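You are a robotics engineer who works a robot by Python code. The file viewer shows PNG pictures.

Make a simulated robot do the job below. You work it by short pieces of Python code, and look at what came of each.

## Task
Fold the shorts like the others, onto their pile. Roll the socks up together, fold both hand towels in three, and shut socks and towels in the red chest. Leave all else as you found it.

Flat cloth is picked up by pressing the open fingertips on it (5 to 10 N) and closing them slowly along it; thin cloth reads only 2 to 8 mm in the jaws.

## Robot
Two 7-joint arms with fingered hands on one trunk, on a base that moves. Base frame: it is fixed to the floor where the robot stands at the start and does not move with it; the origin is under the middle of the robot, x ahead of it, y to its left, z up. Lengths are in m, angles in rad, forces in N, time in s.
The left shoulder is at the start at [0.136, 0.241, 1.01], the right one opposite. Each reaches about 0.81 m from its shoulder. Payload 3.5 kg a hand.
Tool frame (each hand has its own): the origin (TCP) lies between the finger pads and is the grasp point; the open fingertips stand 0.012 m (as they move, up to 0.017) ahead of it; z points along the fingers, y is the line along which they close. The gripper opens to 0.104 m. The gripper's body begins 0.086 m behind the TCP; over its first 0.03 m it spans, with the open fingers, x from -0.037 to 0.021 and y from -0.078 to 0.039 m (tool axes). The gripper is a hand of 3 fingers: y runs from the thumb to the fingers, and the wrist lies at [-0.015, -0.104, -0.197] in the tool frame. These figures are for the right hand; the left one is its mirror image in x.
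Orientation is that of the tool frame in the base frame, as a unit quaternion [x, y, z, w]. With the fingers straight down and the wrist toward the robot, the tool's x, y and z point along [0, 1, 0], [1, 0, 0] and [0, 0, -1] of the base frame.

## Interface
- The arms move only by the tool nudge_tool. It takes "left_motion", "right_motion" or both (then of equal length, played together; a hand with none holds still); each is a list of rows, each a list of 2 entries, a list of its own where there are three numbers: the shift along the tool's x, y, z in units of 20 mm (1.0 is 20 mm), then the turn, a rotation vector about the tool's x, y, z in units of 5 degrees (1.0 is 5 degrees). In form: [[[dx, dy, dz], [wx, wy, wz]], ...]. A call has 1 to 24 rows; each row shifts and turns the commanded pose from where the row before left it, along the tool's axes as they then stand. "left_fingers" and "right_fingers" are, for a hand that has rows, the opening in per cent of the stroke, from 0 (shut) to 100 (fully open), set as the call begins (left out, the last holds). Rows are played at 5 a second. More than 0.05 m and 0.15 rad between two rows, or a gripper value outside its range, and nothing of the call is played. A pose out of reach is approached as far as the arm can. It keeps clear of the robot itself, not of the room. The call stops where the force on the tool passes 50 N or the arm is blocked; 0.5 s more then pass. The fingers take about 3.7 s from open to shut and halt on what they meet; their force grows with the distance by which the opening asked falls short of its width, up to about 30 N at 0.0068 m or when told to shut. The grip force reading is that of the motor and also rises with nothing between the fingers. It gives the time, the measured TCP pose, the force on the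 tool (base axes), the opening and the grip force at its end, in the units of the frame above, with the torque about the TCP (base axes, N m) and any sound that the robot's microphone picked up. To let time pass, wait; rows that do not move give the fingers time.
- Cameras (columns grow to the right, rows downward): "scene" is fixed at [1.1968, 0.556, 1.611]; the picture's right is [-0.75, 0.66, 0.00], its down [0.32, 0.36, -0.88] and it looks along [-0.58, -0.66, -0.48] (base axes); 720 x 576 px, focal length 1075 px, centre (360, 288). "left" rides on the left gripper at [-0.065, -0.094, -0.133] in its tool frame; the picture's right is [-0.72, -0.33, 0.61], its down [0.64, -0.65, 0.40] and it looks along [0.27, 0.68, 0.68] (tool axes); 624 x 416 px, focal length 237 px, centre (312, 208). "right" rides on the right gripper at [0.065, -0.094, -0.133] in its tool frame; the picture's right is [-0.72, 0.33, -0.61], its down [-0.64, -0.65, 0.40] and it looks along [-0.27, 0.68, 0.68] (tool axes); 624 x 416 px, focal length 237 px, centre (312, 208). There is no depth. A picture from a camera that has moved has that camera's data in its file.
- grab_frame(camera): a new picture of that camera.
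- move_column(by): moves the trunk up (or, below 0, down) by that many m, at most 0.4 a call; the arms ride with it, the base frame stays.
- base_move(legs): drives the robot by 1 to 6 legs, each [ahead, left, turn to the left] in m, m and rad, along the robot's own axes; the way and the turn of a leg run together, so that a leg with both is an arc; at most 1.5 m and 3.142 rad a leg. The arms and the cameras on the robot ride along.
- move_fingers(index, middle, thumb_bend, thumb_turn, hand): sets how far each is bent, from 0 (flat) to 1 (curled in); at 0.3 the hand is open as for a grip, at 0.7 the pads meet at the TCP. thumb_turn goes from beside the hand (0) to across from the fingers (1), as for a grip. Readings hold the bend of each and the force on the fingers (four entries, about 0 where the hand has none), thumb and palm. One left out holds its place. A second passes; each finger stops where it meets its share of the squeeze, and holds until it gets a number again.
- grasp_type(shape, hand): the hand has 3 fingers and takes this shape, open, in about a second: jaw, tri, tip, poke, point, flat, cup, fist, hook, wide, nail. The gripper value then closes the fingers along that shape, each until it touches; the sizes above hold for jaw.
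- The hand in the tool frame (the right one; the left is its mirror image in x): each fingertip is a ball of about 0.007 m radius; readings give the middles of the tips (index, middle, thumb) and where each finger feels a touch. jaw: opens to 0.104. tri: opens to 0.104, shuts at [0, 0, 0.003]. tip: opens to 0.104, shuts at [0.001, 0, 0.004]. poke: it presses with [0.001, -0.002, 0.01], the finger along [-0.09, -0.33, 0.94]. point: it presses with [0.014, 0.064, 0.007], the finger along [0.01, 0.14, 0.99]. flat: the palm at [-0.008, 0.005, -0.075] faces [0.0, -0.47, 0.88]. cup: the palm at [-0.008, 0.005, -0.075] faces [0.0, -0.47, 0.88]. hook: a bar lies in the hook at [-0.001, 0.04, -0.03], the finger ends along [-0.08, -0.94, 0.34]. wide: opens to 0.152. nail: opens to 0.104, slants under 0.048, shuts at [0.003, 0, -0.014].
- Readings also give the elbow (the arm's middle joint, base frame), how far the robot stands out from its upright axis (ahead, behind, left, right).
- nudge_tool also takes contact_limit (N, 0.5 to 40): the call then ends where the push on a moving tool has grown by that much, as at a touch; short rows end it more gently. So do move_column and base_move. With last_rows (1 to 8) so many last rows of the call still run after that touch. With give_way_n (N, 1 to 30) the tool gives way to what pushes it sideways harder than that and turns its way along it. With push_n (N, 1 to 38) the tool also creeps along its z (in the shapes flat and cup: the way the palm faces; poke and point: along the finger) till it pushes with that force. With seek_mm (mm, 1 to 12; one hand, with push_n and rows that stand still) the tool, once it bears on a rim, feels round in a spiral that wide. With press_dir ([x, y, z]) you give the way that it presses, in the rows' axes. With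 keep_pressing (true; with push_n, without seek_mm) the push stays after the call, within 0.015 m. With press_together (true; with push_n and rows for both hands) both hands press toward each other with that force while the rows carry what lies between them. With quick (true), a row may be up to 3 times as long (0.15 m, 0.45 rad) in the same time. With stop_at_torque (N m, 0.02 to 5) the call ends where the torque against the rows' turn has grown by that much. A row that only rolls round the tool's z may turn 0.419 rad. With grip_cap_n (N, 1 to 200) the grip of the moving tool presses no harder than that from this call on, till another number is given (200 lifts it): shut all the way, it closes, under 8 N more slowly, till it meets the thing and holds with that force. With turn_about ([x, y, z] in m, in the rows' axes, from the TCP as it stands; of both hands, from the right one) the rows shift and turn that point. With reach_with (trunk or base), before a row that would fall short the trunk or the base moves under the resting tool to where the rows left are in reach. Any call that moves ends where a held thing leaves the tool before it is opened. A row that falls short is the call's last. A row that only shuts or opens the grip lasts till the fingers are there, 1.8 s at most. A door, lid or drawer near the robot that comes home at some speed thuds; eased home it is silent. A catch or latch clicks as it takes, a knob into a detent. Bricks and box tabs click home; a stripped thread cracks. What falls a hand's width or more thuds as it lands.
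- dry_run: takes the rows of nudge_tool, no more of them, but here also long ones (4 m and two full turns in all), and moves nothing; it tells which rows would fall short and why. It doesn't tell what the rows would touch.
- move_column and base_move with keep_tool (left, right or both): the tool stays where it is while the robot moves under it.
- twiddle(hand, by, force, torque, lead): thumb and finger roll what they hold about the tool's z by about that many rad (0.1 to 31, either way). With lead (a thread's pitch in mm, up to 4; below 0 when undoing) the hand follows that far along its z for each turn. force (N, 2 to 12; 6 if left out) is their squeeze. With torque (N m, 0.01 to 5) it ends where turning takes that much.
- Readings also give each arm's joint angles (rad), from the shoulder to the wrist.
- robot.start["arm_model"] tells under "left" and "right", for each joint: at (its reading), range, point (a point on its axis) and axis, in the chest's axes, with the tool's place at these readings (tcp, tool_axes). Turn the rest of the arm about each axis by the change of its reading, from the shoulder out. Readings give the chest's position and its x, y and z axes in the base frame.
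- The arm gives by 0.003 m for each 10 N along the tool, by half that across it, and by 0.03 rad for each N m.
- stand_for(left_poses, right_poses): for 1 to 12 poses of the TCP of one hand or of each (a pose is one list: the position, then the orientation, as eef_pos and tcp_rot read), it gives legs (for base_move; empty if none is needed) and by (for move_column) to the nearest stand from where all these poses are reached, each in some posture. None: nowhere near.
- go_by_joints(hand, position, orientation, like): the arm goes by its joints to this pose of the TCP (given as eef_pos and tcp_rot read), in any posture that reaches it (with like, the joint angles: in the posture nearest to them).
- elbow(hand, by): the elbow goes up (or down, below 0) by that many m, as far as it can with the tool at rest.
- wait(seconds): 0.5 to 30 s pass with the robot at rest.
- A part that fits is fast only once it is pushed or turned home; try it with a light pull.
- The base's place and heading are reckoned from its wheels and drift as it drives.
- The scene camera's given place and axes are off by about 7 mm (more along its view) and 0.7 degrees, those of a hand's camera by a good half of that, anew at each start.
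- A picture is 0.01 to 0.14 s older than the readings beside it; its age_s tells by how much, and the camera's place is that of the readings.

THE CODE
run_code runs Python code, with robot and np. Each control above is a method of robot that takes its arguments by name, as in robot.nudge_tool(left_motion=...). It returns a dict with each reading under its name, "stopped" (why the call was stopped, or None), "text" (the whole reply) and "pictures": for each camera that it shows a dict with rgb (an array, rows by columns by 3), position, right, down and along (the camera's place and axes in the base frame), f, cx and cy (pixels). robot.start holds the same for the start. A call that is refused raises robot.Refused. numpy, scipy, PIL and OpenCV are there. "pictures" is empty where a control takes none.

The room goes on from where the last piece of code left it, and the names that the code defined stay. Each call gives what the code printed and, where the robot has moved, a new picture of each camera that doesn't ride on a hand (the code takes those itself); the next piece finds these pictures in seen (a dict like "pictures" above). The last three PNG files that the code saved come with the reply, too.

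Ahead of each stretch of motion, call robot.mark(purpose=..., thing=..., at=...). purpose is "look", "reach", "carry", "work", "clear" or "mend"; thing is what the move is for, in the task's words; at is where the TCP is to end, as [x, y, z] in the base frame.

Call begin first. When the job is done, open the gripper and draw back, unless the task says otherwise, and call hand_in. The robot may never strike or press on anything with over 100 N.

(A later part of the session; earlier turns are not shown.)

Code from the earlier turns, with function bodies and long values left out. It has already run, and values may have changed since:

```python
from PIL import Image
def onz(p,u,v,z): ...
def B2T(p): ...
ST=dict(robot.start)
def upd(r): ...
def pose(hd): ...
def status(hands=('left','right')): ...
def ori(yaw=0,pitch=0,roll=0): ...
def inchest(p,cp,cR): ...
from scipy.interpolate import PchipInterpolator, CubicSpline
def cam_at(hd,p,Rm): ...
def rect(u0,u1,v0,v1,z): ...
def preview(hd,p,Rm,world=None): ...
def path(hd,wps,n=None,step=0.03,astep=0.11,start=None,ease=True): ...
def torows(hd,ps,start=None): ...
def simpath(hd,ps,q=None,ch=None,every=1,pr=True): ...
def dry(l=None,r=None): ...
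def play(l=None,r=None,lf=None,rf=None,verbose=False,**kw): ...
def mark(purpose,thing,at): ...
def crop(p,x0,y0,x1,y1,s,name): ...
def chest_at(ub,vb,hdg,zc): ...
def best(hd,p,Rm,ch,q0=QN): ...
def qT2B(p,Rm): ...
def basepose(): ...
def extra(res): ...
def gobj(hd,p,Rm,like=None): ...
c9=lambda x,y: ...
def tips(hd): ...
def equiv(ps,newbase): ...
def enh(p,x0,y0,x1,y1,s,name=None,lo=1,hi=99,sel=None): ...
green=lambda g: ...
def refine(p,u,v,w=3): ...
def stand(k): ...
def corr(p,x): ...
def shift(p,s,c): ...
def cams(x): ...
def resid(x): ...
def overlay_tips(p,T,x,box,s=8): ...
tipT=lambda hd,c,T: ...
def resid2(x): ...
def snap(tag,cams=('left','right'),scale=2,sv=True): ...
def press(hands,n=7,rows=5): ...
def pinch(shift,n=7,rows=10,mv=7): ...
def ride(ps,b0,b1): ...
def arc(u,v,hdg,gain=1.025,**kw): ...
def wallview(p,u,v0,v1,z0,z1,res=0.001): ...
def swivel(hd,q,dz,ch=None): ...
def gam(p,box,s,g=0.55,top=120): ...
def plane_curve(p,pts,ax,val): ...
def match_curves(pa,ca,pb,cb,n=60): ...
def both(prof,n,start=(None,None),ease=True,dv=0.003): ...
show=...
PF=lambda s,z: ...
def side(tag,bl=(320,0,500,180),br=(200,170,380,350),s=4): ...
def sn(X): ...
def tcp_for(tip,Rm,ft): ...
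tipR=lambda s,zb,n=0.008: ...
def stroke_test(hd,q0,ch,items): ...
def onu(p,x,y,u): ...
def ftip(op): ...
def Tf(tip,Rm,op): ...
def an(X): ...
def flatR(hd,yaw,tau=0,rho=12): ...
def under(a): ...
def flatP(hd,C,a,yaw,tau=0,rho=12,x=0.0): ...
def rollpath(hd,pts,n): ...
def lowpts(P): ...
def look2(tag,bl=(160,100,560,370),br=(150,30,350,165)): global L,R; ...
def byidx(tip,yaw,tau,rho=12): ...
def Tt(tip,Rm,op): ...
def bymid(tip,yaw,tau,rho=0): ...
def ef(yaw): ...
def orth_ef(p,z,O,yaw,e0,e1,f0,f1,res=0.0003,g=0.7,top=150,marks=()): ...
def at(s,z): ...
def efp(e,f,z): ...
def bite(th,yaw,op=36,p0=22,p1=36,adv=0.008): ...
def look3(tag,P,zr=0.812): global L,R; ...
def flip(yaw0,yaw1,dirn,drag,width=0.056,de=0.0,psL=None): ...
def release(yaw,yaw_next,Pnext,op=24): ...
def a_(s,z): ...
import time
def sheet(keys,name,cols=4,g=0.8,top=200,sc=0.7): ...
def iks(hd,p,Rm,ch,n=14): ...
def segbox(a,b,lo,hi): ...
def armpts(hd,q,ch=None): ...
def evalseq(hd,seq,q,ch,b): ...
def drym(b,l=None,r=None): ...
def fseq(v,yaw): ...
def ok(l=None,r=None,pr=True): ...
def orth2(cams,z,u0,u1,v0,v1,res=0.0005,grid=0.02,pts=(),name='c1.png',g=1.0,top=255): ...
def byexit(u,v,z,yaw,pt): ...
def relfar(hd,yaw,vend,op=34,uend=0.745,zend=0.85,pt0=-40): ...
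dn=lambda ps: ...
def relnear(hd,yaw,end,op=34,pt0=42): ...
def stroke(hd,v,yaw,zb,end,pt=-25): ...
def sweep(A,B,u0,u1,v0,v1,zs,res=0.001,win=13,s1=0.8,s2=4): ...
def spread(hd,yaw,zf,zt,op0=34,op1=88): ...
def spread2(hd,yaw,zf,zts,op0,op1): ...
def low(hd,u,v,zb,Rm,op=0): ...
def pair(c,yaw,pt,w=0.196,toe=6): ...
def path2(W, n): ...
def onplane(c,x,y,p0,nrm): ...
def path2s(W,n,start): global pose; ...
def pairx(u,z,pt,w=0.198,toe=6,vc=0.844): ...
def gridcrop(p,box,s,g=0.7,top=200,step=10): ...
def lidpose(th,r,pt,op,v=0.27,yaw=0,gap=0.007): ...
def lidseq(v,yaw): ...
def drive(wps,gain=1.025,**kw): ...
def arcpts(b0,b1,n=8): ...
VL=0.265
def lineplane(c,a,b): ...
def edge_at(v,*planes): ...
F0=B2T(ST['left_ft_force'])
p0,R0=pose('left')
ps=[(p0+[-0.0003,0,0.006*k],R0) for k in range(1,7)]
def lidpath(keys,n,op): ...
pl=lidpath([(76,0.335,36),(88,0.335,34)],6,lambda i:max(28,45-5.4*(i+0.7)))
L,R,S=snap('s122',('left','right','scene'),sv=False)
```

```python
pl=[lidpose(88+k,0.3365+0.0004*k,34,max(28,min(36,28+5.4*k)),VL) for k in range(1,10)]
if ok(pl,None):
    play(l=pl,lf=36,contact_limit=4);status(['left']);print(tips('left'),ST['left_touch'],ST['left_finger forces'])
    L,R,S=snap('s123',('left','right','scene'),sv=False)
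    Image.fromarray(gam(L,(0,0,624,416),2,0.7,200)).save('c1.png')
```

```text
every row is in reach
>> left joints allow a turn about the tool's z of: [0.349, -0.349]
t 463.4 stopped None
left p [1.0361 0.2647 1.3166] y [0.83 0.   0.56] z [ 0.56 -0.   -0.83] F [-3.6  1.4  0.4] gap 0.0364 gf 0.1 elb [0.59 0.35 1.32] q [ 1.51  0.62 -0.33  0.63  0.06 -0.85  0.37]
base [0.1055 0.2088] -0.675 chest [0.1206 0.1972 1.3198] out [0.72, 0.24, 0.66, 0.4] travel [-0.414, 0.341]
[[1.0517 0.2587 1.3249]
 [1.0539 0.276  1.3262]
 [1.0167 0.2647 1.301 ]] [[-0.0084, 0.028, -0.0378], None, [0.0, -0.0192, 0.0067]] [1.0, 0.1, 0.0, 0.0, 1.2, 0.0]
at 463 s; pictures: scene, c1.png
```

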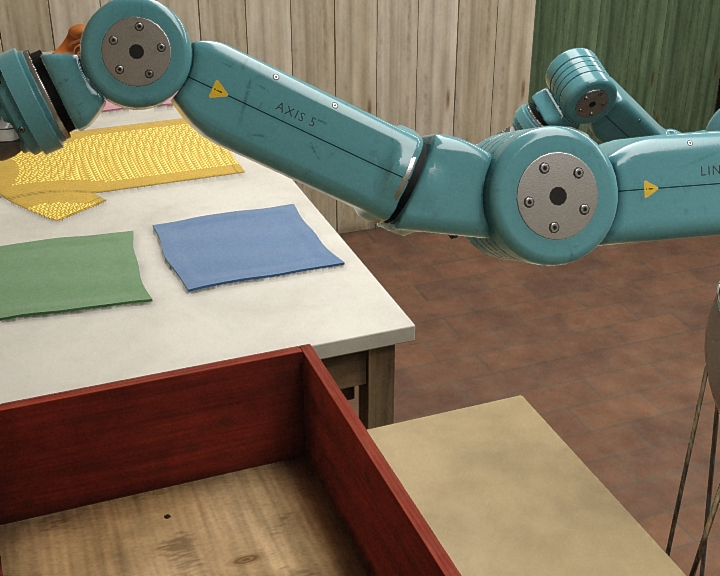

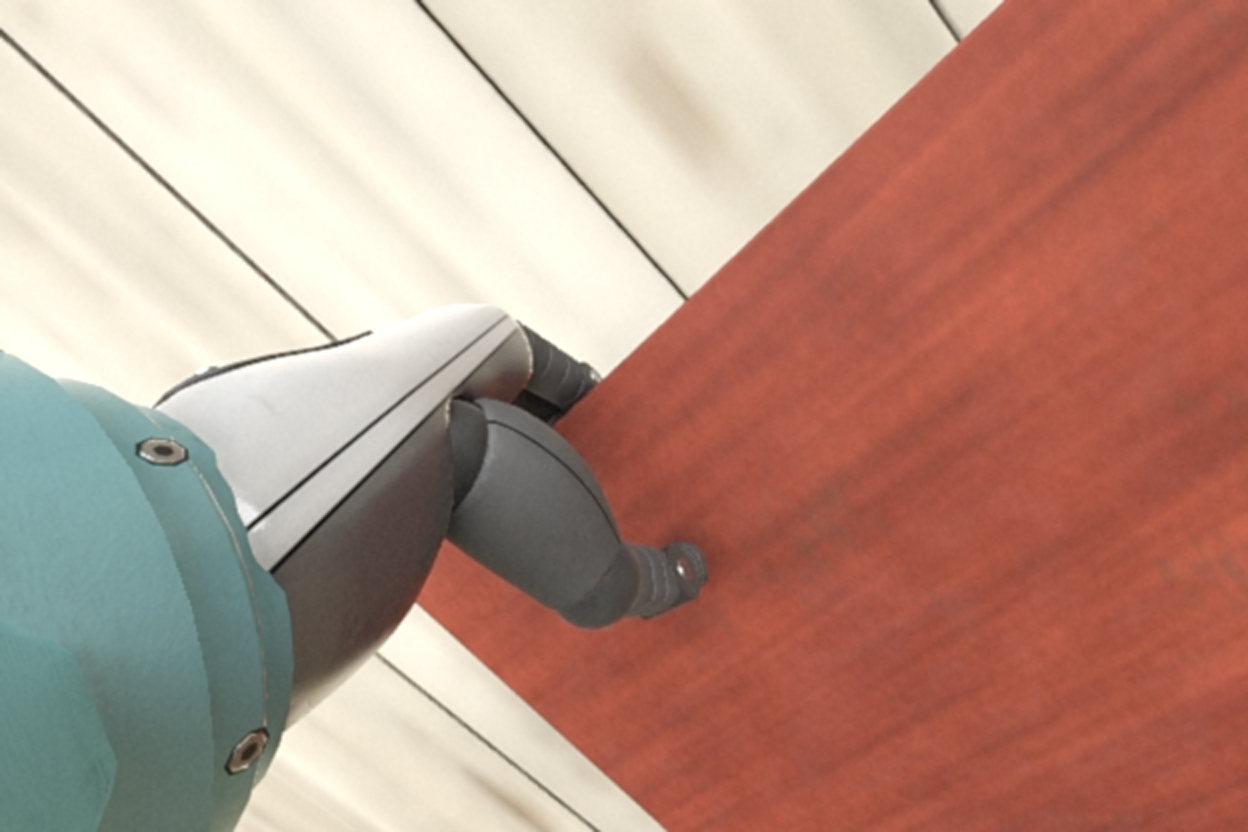

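```python
p0,R0=pose('left')
pl=[(p0+[-0.0008*k,0,0.001*k],R0) for k in range(1,6)]
mark('clear','red chest lid',[0.85,0.30,1.40]);play(l=pl,lf=62);status(['left']);print(tips('left'),ST['left_touch'],ST['left_finger forces'])
L1,=snap('s124',('left',),sv=False)
time.sleep(2.5)
L2,=snap('s125',('left',),sv=False)
Image.fromarray(np.hstack([gam(L1,(0,0,624,416),1,0.7,200),gam(L2,(0,0,624,416),1,0.7,200)])).save('c1.png')
print(np.abs(L1['rgb'].astype(int)-L2['rgb']).mean(),(np.abs(L1['rgb'].astype(int)-L2['rgb']).max(2)>40).sum())
```

```text
>> left joints allow a turn about the tool's z of: [0.524, -0.524]
t 464.9 stopped None
left p [1.0325 0.265  1.3207] y [ 0.82 -0.    0.57] z [ 0.57 -0.   -0.82] F [-3.3  1.3 -0.4] gap 0.0643 gf 0.0 elb [0.59 0.35 1.31] q [ 1.49  0.63 -0.33  0.68  0.06 -0.88  0.37]
base [0.1055 0.2088] -0.675 chest [0.1207 0.1972 1.3198] out [0.73, 0.24, 0.67, 0.4] travel [-0.414, 0.341]
[[1.0669 0.259  1.3388]
 [1.067  0.2759 1.3399]
 [1.0011 0.265  1.2953]] [[-0.0084, 0.028, -0.0378], None, [0.0, -0.0192, 0.0067]] [0.0, 0.0, 0.0, 0.0, 0.0, 0.0]
4.513447156476003 0
at 465 s; pictures: scene, c1.png
```

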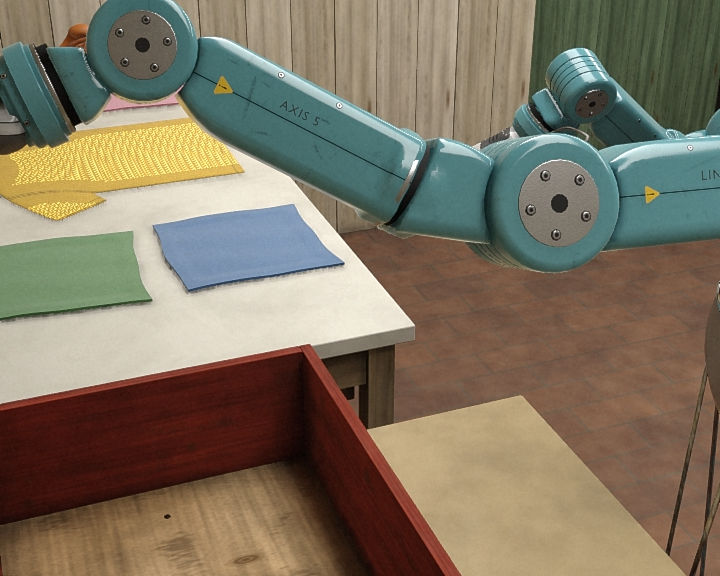

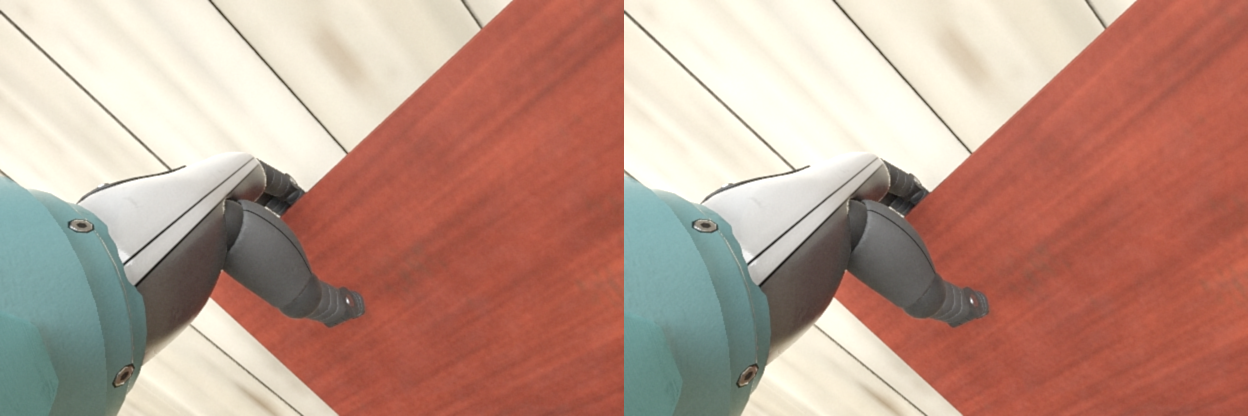

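```python
LIDPOSE=(pose('left'),basepose(),L2)
bb=basepose()
def rel(b,x,y,z,yaw,pt):
    return ride((np.array([x,y,z]),ori(yaw,pt)),(0,0,0),b)
HL=rel(bb,0.43,0.105,1.03,-8,0);HR=rel(bb,0.43,-0.105,1.03,8,0)
p0,R0=pose('left')
a=[(p0+[-0.002,0,0.012],R0),(p0+[-0.006,0,0.03],R0),(p0+[-0.014,0,0.05],R0)]
pl=a+path('left',[(p0+[-0.07,0,0.06],ori(0,35)),(np.array([0.74,0.19,1.25]),ori(-18,24)),HL],start=a[-1],n=21)
pr=[pose('right')]*14+path('right',[HR],n=10)
print([ (p+Rm@ftip(62)[0]).round(3)[[0,2]].tolist() for p,Rm in pl[:9]])
if ok(pl,pr):
    mark('clear','red chest lid',HL[0]);play(pl,pr,rf=42);status()
    L,R,S=snap('s126',('left','right','scene'),sv=False);show(L,R,'c1.png',0.7,200)
```

```text
[[1.065, 1.351], [1.061, 1.369], [1.053, 1.389], [1.043, 1.392], [1.024, 1.396], [0.997, 1.399], [0.963, 1.394], [0.929, 1.38], [0.897, 1.36]]
every row is in reach
>> left joints allow a turn about the tool's z of: [4.014, -0.349] | right joints allow a turn about the tool's z of: [0.698, -4.014]
t 470.2 stopped None
left p [0.507  0.0216 1.0301] y [ 0.69 -0.73 -0.  ] z [-0. -0. -1.] F [0.1 0.7 0. ] gap 0.0643 gf 0.0 elb [0.47 0.34 1.08] q [ 0.56  0.36 -0.71  2.17  0.25 -1.76  0.71]
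right p [ 0.3753 -0.1421  1.0301] y [ 0.86 -0.51  0.  ] z [ 0.  0. -1.] F [0.  0.2 0.5] gap 0.0439 gf 0.1 elb [ 0.06 -0.15  1.06] q [ 0.48  0.28 -0.61  2.18  0.18 -1.78  0.59]
base [0.1055 0.2088] -0.675 chest [0.1207 0.1973 1.3196] out [0.5, 0.24, 0.4, 0.38] travel [-0.414, 0.341]
at 470 s; pictures: scene, c1.png
```

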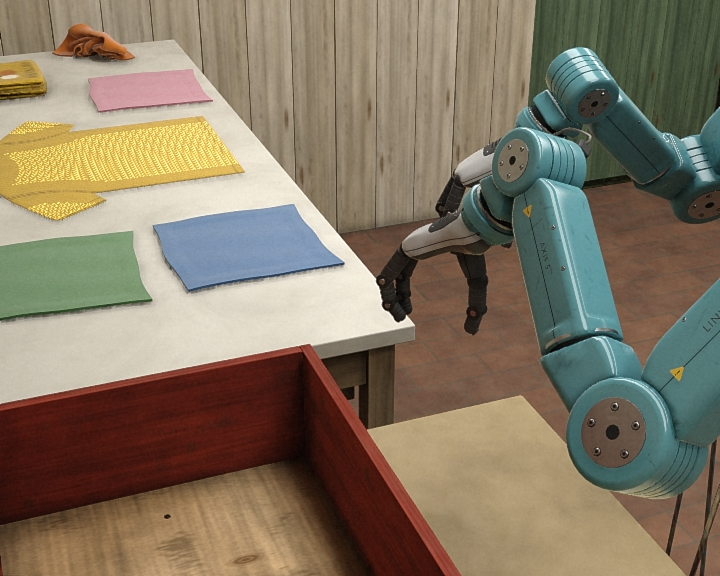

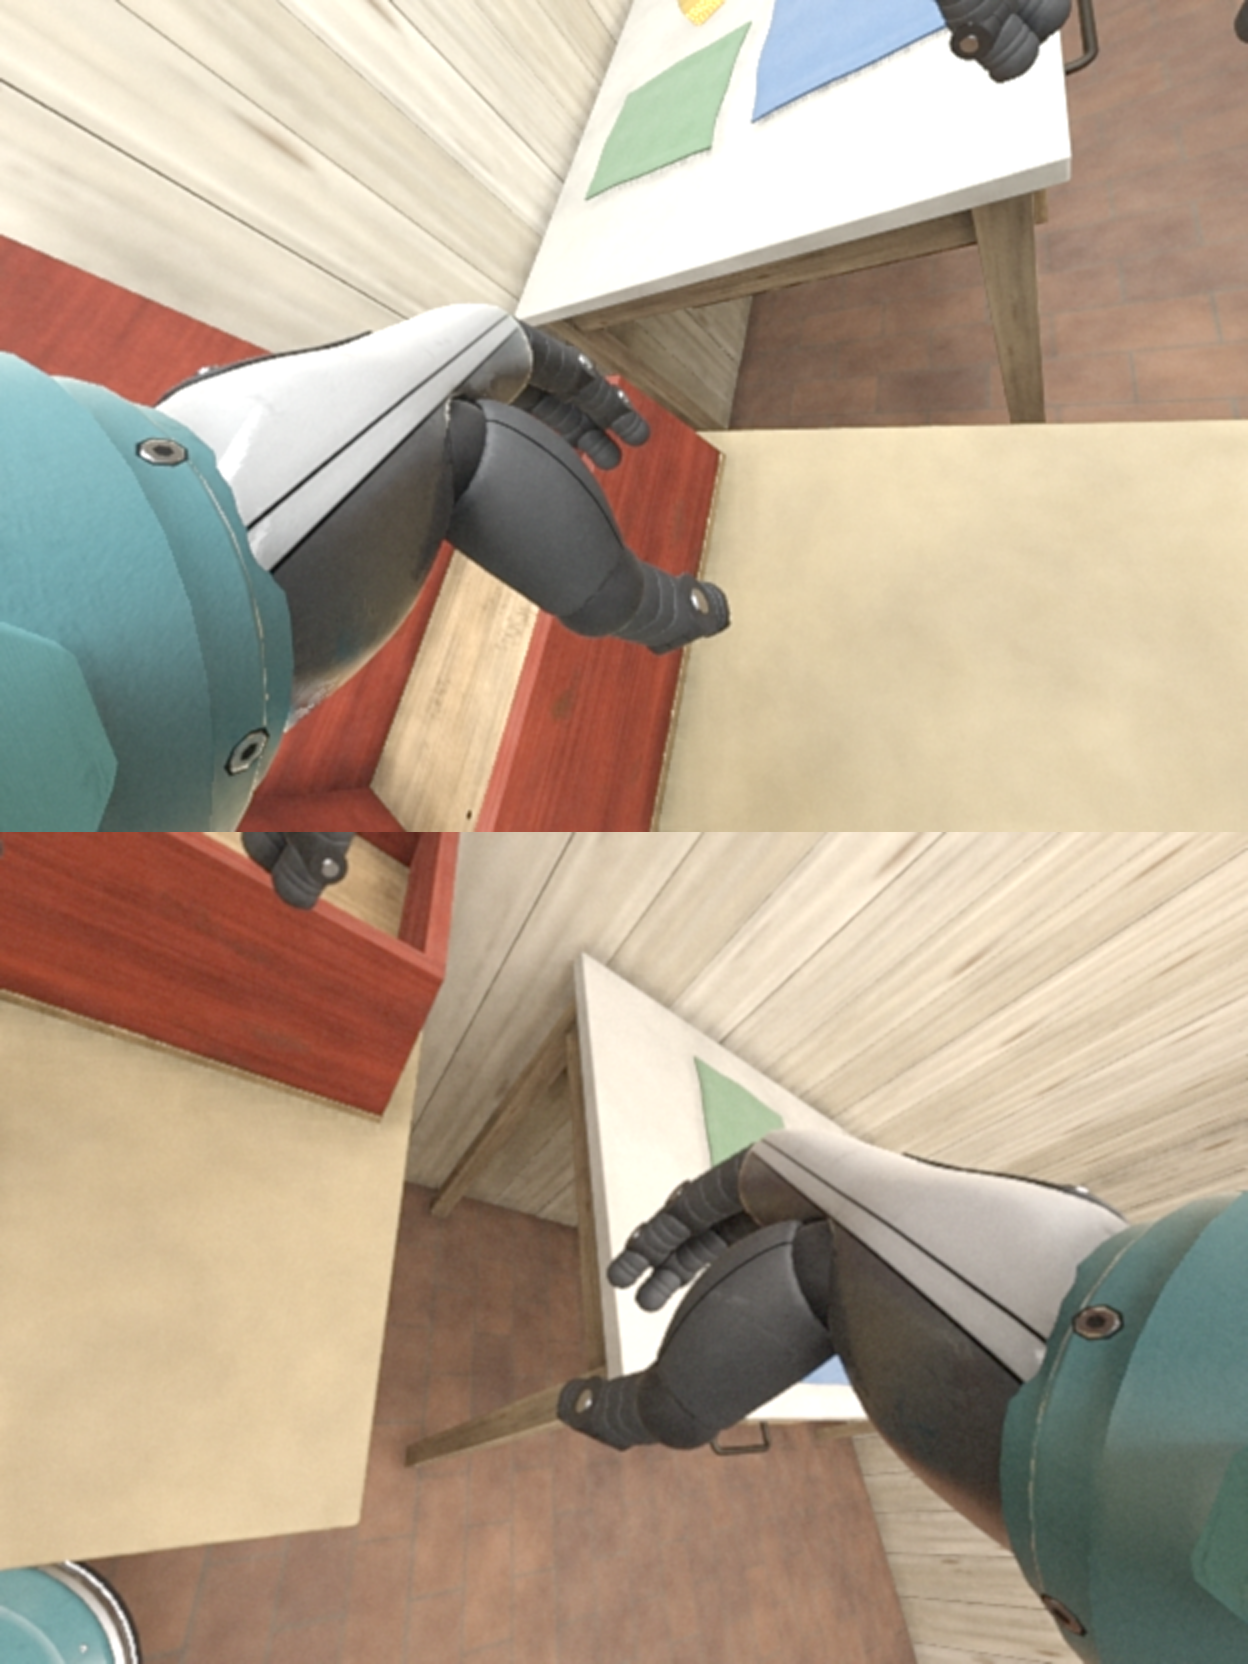

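```python
for z in (0.805,0.812,0.82): print(z,onz(L,371/2,788/2,z),onz(R,409/2,33/2,z),onz(S,305,458,z))
print('rim',onz(S,301.5,351,0.958),onz(S,310,345,0.958),onz(R,444/2,134/2,0.958),onz(R,425/2,121/2,0.958))
mark('reach','white hand towel',[0.455,0.42,0.825])
drive([(0.045,0.425,12)])
res=upd(robot.move_column(by=-0.10));extra(res);status()
L,R,S=snap('s127',('left','right','scene'),sv=False);show(L,R,'c1.png',1.0,245)
orth2((L,R),0.812,0.30,0.64,0.32,0.72,res=0.0006,name='c2.png',g=1.5,pts=list(tips('left'))+list(tips('right')))
```

```text
0.805 [0.9928 0.3429 0.805 ] [ 1.0174 -0.0597  0.805 ] [ 0.6232 -0.0646  0.805 ]
0.812 [0.9813 0.3372 0.812 ] [ 1.004  -0.0592  0.812 ] [ 0.6259 -0.056   0.812 ]
0.82 [0.9681 0.3307 0.82  ] [ 0.9886 -0.0586  0.82  ] [ 0.6291 -0.0462  0.82  ]
rim [ 0.6236 -0.0638  0.958 ] [ 0.6104 -0.0725  0.958 ] [ 0.6376 -0.0804  0.958 ] [ 0.6399 -0.068   0.958 ]
legs [[-0.115  0.208  0.884]]
t 474.7 stopped None
left p [0.4437 0.621  0.9309] y [1.   0.07 0.  ] z [ 0. -0. -1.] F [ 0.2 -0.2 -0.3] gap 0.0643 gf 0.0 elb [0.17 0.76 0.95] q [ 0.48  0.23 -0.59  2.25  0.11 -1.83  0.55]
right p [0.485  0.4157 0.9305] y [0.94 0.34 0.  ] z [ 0.  0. -1.] F [0.3 0.2 0.2] gap 0.0439 gf 0.0 elb [0.28 0.19 0.94] q [ 0.43  0.18 -0.53  2.26  0.05 -1.84  0.46]
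base [0.0447 0.4299] 0.208 chest [0.0835 0.4388 1.2199] out [0.5, 0.24, 0.36, 0.35] travel [-0.314, 0.44]
at 475 s; pictures: scene, c1.png, c2.png
```

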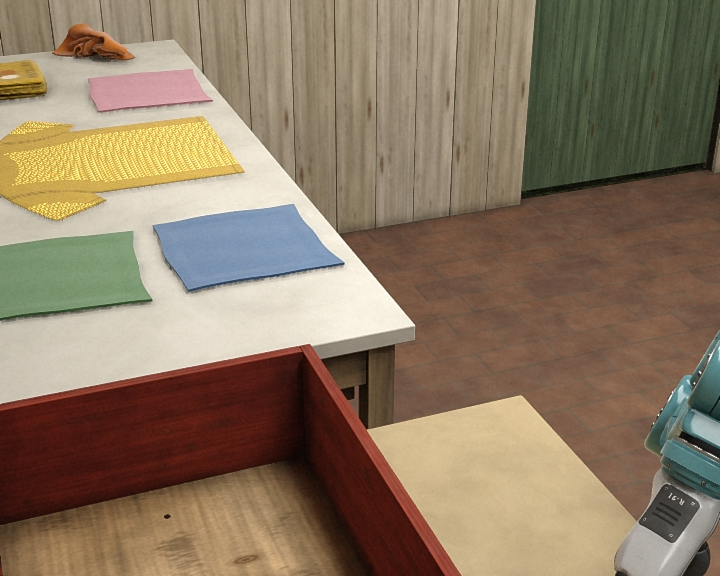

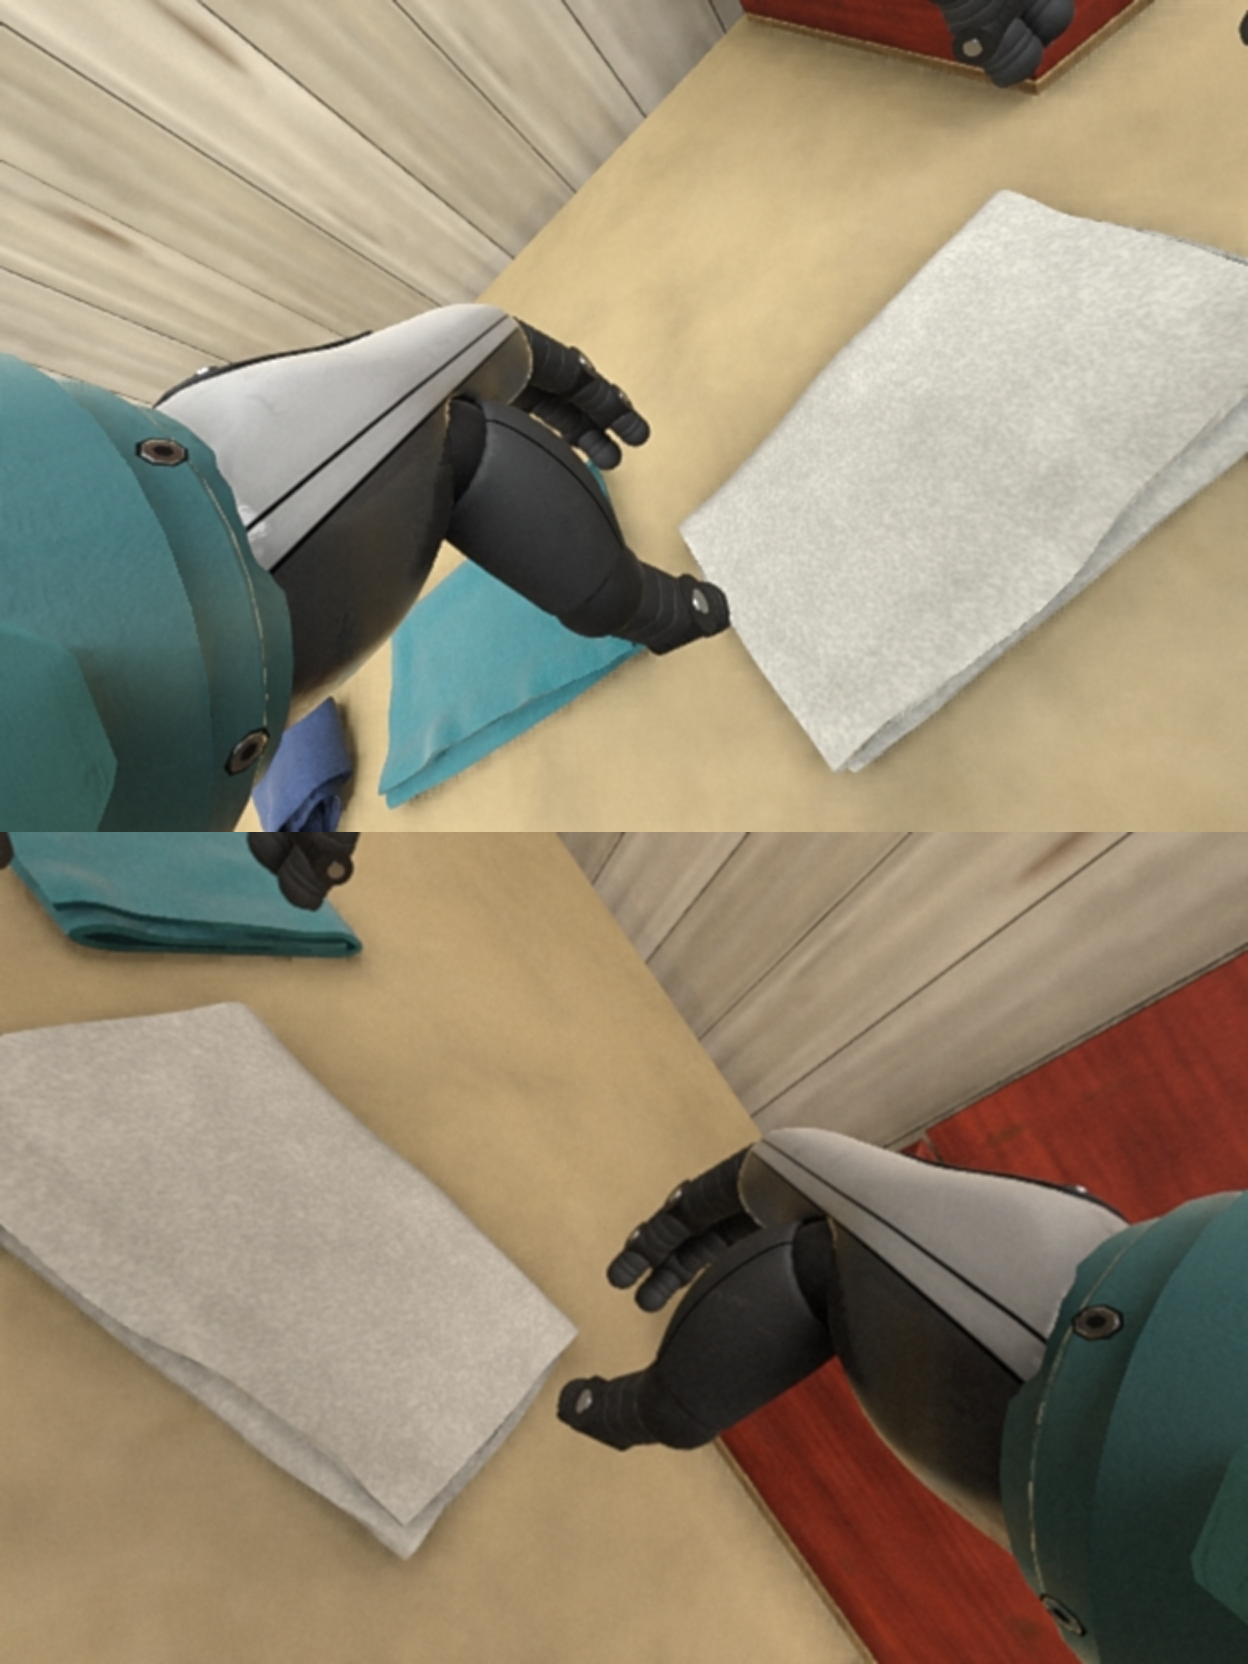

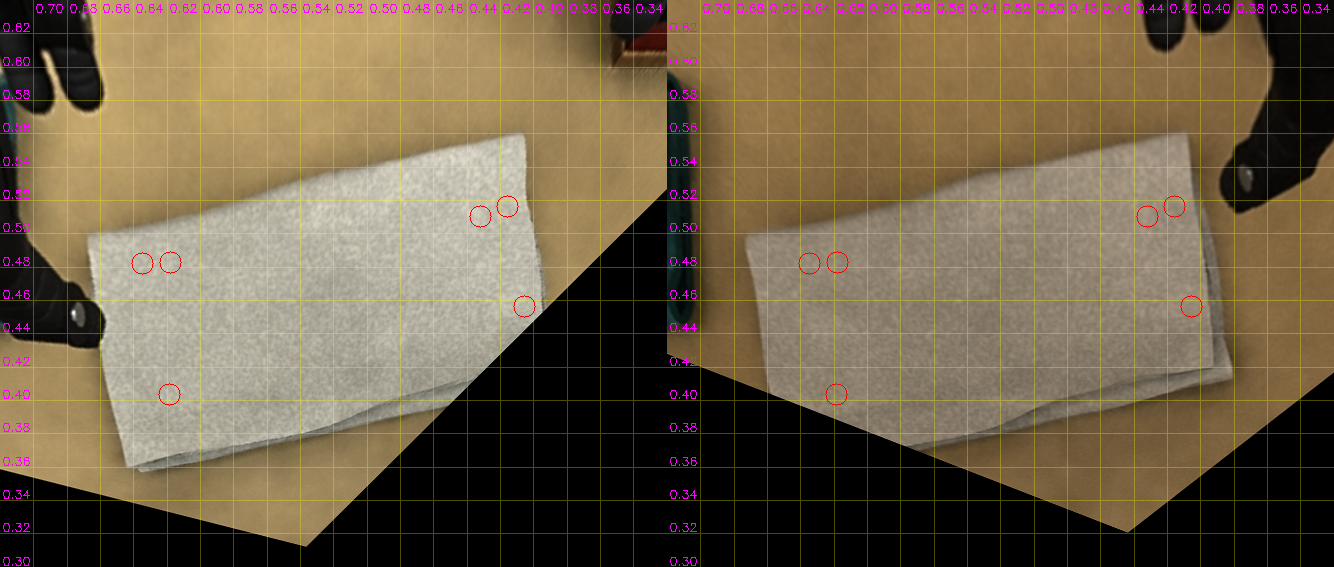

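```python
op=42
W=[pair([0.442,0.524,0.865],12,0,0.195,7),pair([0.437,0.523,0.829],12,0,0.19,7)]
pl,pr=path2(W,8)
if ok(dn(pl),dn(pr)):
    mark('reach','white hand towel',pr[-1][0]);play(pl,pr,lf=op,rf=op)
    mark('work','white hand towel',pr[-1][0]-[0,0,0.007])
    press(['left','right'],7,5);status()
    pinch({'left':0,'right':0},n=7,rows=10,mv=8);status()
    L,R=snap('s128',sv=False);show(L,R,'c1.png',1.2,245)
```

```text
every row is in reach
>> left joints allow a turn about the tool's z of: [4.189, -0.873] | right joints allow a turn about the tool's z of: [0.698, -4.189]
>> left joints allow a turn about the tool's z of: [4.189, -0.873] | right joints allow a turn about the tool's z of: [0.698, -4.189]
t 478.2 stopped None
left p [0.4174 0.6158 0.82  ] y [1.   0.09 0.01] z [ 0.01 -0.   -1.  ] F [-0.9  0.3  6.2] gap 0.0435 gf 0.1 elb [0.09 0.77 0.93] q [ 0.22  0.32 -0.67  2.13 -0.05 -1.46  0.63]
right p [0.4572 0.4301 0.8215] y [0.95 0.32 0.  ] z [ 0.  0. -1.] F [-0.5 -0.1  5.6] gap 0.0411 gf 0.1 elb [0.22 0.16 0.92] q [ 0.21  0.25 -0.67  2.11 -0.11 -1.48  0.6 ]
base [0.0447 0.4298] 0.208 chest [0.0835 0.4388 1.2196] out [0.47, 0.24, 0.39, 0.36] travel [-0.314, 0.44]
>> left joints allow a turn about the tool's z of: [4.189, -0.873] | right joints allow a turn about the tool's z of: [0.698, -4.189]
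t 482.6 stopped None
left p [0.4186 0.6156 0.8208] y [1.   0.09 0.  ] z [ 0.01 -0.   -1.  ] F [1.4 0.1 7.9] gap 0.0 gf 14.1 elb [0.09 0.77 0.93] q [ 0.22  0.32 -0.67  2.13 -0.05 -1.46  0.63]
right p [0.4579 0.4303 0.8217] y [0.95 0.32 0.  ] z [ 0.  0. -1.] F [0.2 0.3 7. ] gap 0.0007 gf 13.9 elb [0.22 0.16 0.92] q [ 0.21  0.24 -0.67  2.11 -0.11 -1.49  0.6 ]
base [0.0447 0.4299] 0.208 chest [0.0837 0.4388 1.2196] out [0.45, 0.24, 0.39, 0.36] travel [-0.314, 0.44]
at 483 s; pictures: scene, c1.png
```

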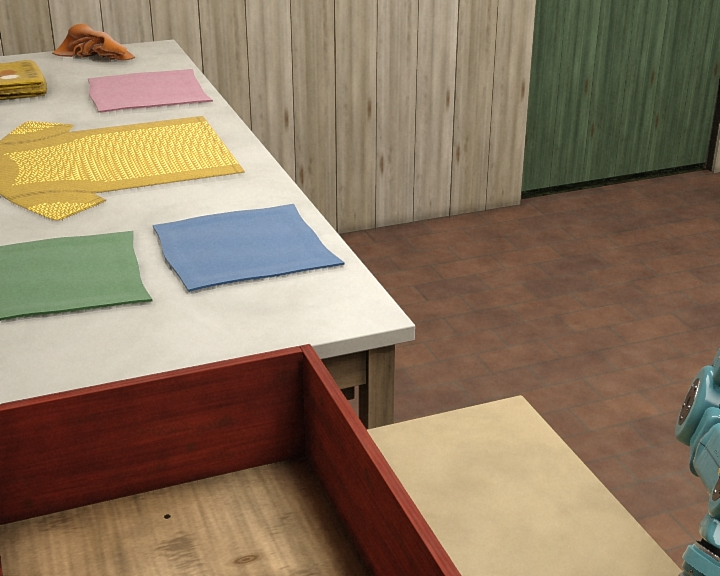

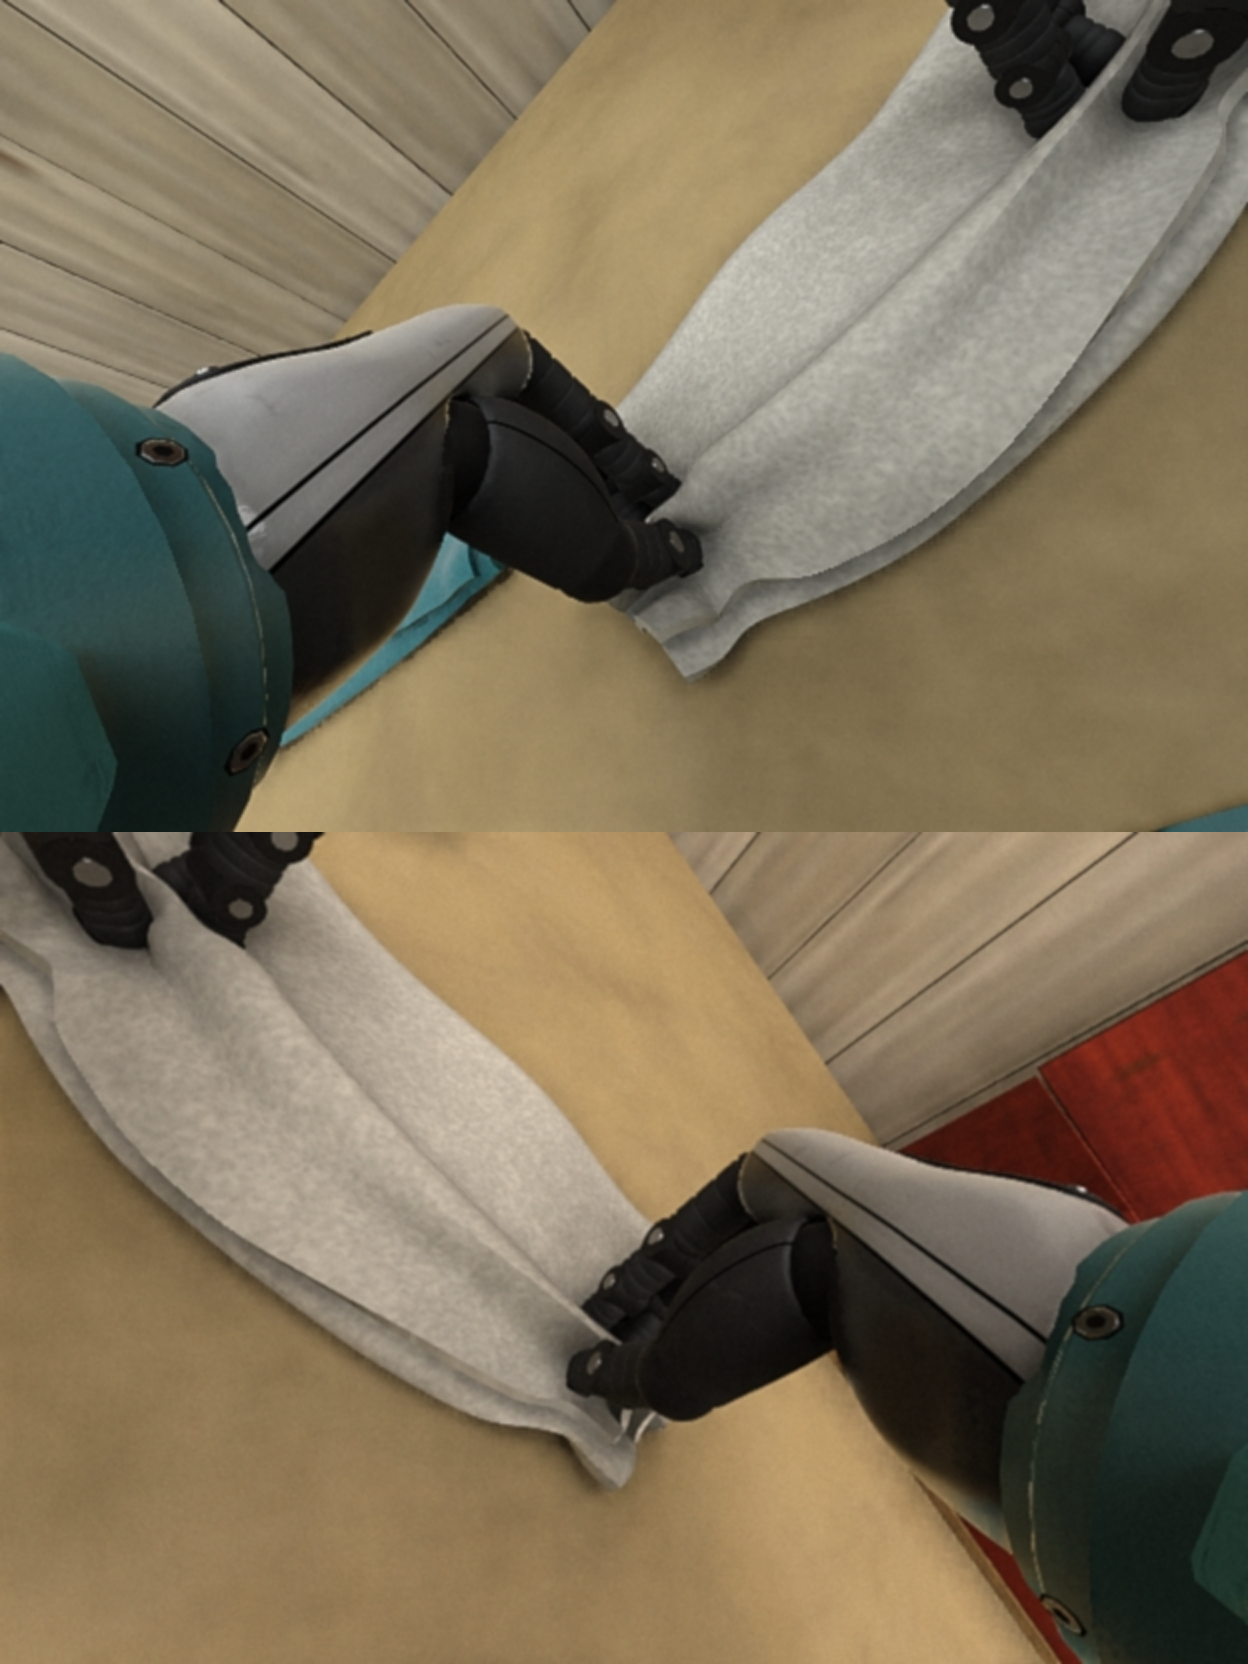

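```python
W=[pair([0.445,0.524,0.88],12,2,0.192,7),pair([0.50,0.537,1.085],12,12,0.192,7)]
pl,pr=path2(W,14)
if ok(pl,pr):
    mark('carry','white hand towel',[0.775,0.03,0.835]);play(pl[:7],pr[:7]);status()
    L,R,S=snap('s129',('left','right','scene'),sv=False);show(L,R,'c1.png',1.2,245)
```

```text
every row is in reach
>> left joints allow a turn about the tool's z of: [4.363, -0.524] | right joints allow a turn about the tool's z of: [0.524, -4.363]
t 484.5 stopped None
left p [0.4383 0.6219 0.9521] y [0.99 0.09 0.09] z [ 0.09  0.01 -1.  ] F [ 0.3 -4.7 -0.8] gap 0.0 gf 13.9 elb [0.16 0.76 0.94] q [ 0.46  0.23 -0.59  2.35  0.02 -1.84  0.55]
right p [0.4789 0.4323 0.952 ] y [0.94 0.32 0.1 ] z [ 0.09  0.03 -1.  ] F [-1.3  4.  -0.2] gap 0.0 gf 14.2 elb [0.29 0.19 0.95] q [ 0.48  0.2  -0.65  2.32 -0.01 -1.85  0.58]
base [0.0448 0.4299] 0.208 chest [0.0843 0.4391 1.2197] out [0.47, 0.24, 0.36, 0.36] travel [-0.314, 0.44]
at 484 s; pictures: scene, c1.png
```

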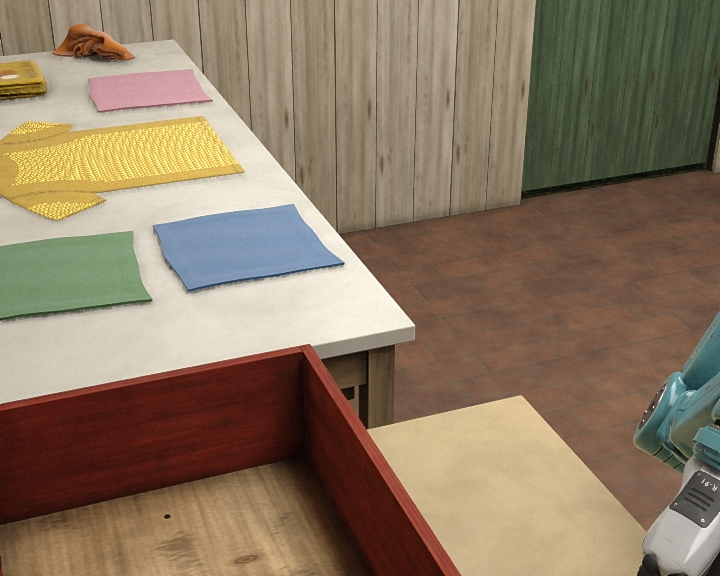

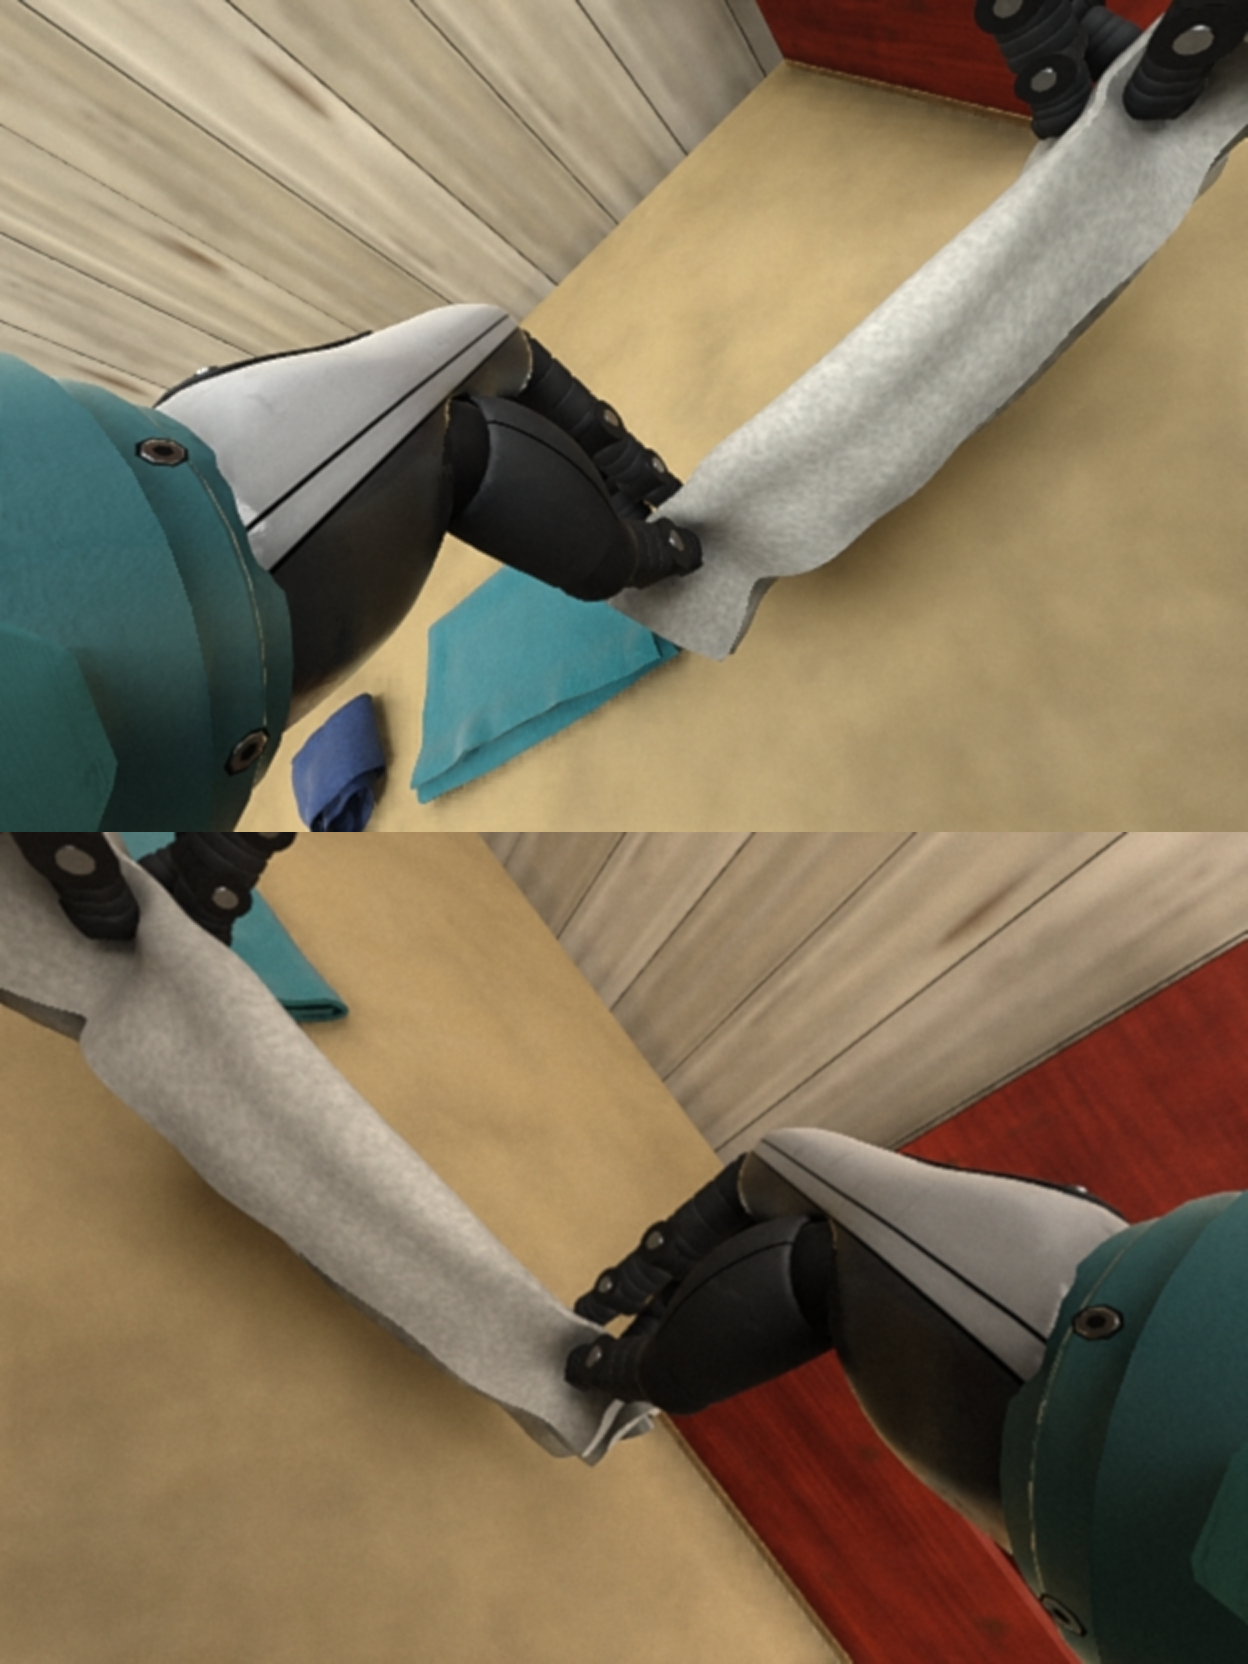

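```python
pl,pr=path2([pair([0.50,0.537,1.085],12,12,0.189,7)],7)
play(pl,pr)
drive([(0.115,0.14,0)]);status()
L,R,S=snap('s130',('left','right','scene'),sv=False);show(L,R,'c1.png',0.8,230)
```

```text
>> left joints allow a turn about the tool's z of: [4.189, 0.0] | right joints allow a turn about the tool's z of: [0.0, -4.189]
legs [[ 0.041 -0.304 -0.208]]
t 489.9 stopped None
left p [0.5852 0.2436 1.084 ] y [ 0.97 -0.11  0.21] z [ 0.2  -0.02 -0.98] F [-2.  -2.8  0. ] gap 0.0 gf 13.6 elb [0.42 0.47 1.05] q [ 1.01  0.35 -0.69  2.3   0.4  -2.01  0.82]
right p [0.5868 0.0551 1.0835] y [0.97 0.12 0.2 ] z [ 0.2   0.03 -0.98] F [-0.6  1.2 -0.3] gap 0.0 gf 13.6 elb [ 0.43 -0.18  1.06] q [ 1.05  0.33 -0.76  2.27  0.4  -2.01  0.89]
base [0.1163 0.138 ] 0.008 chest [0.1585 0.1376 1.2202] out [0.51, 0.24, 0.4, 0.39] travel [-0.314, 0.44]
at 490 s; pictures: scene, c1.png
```

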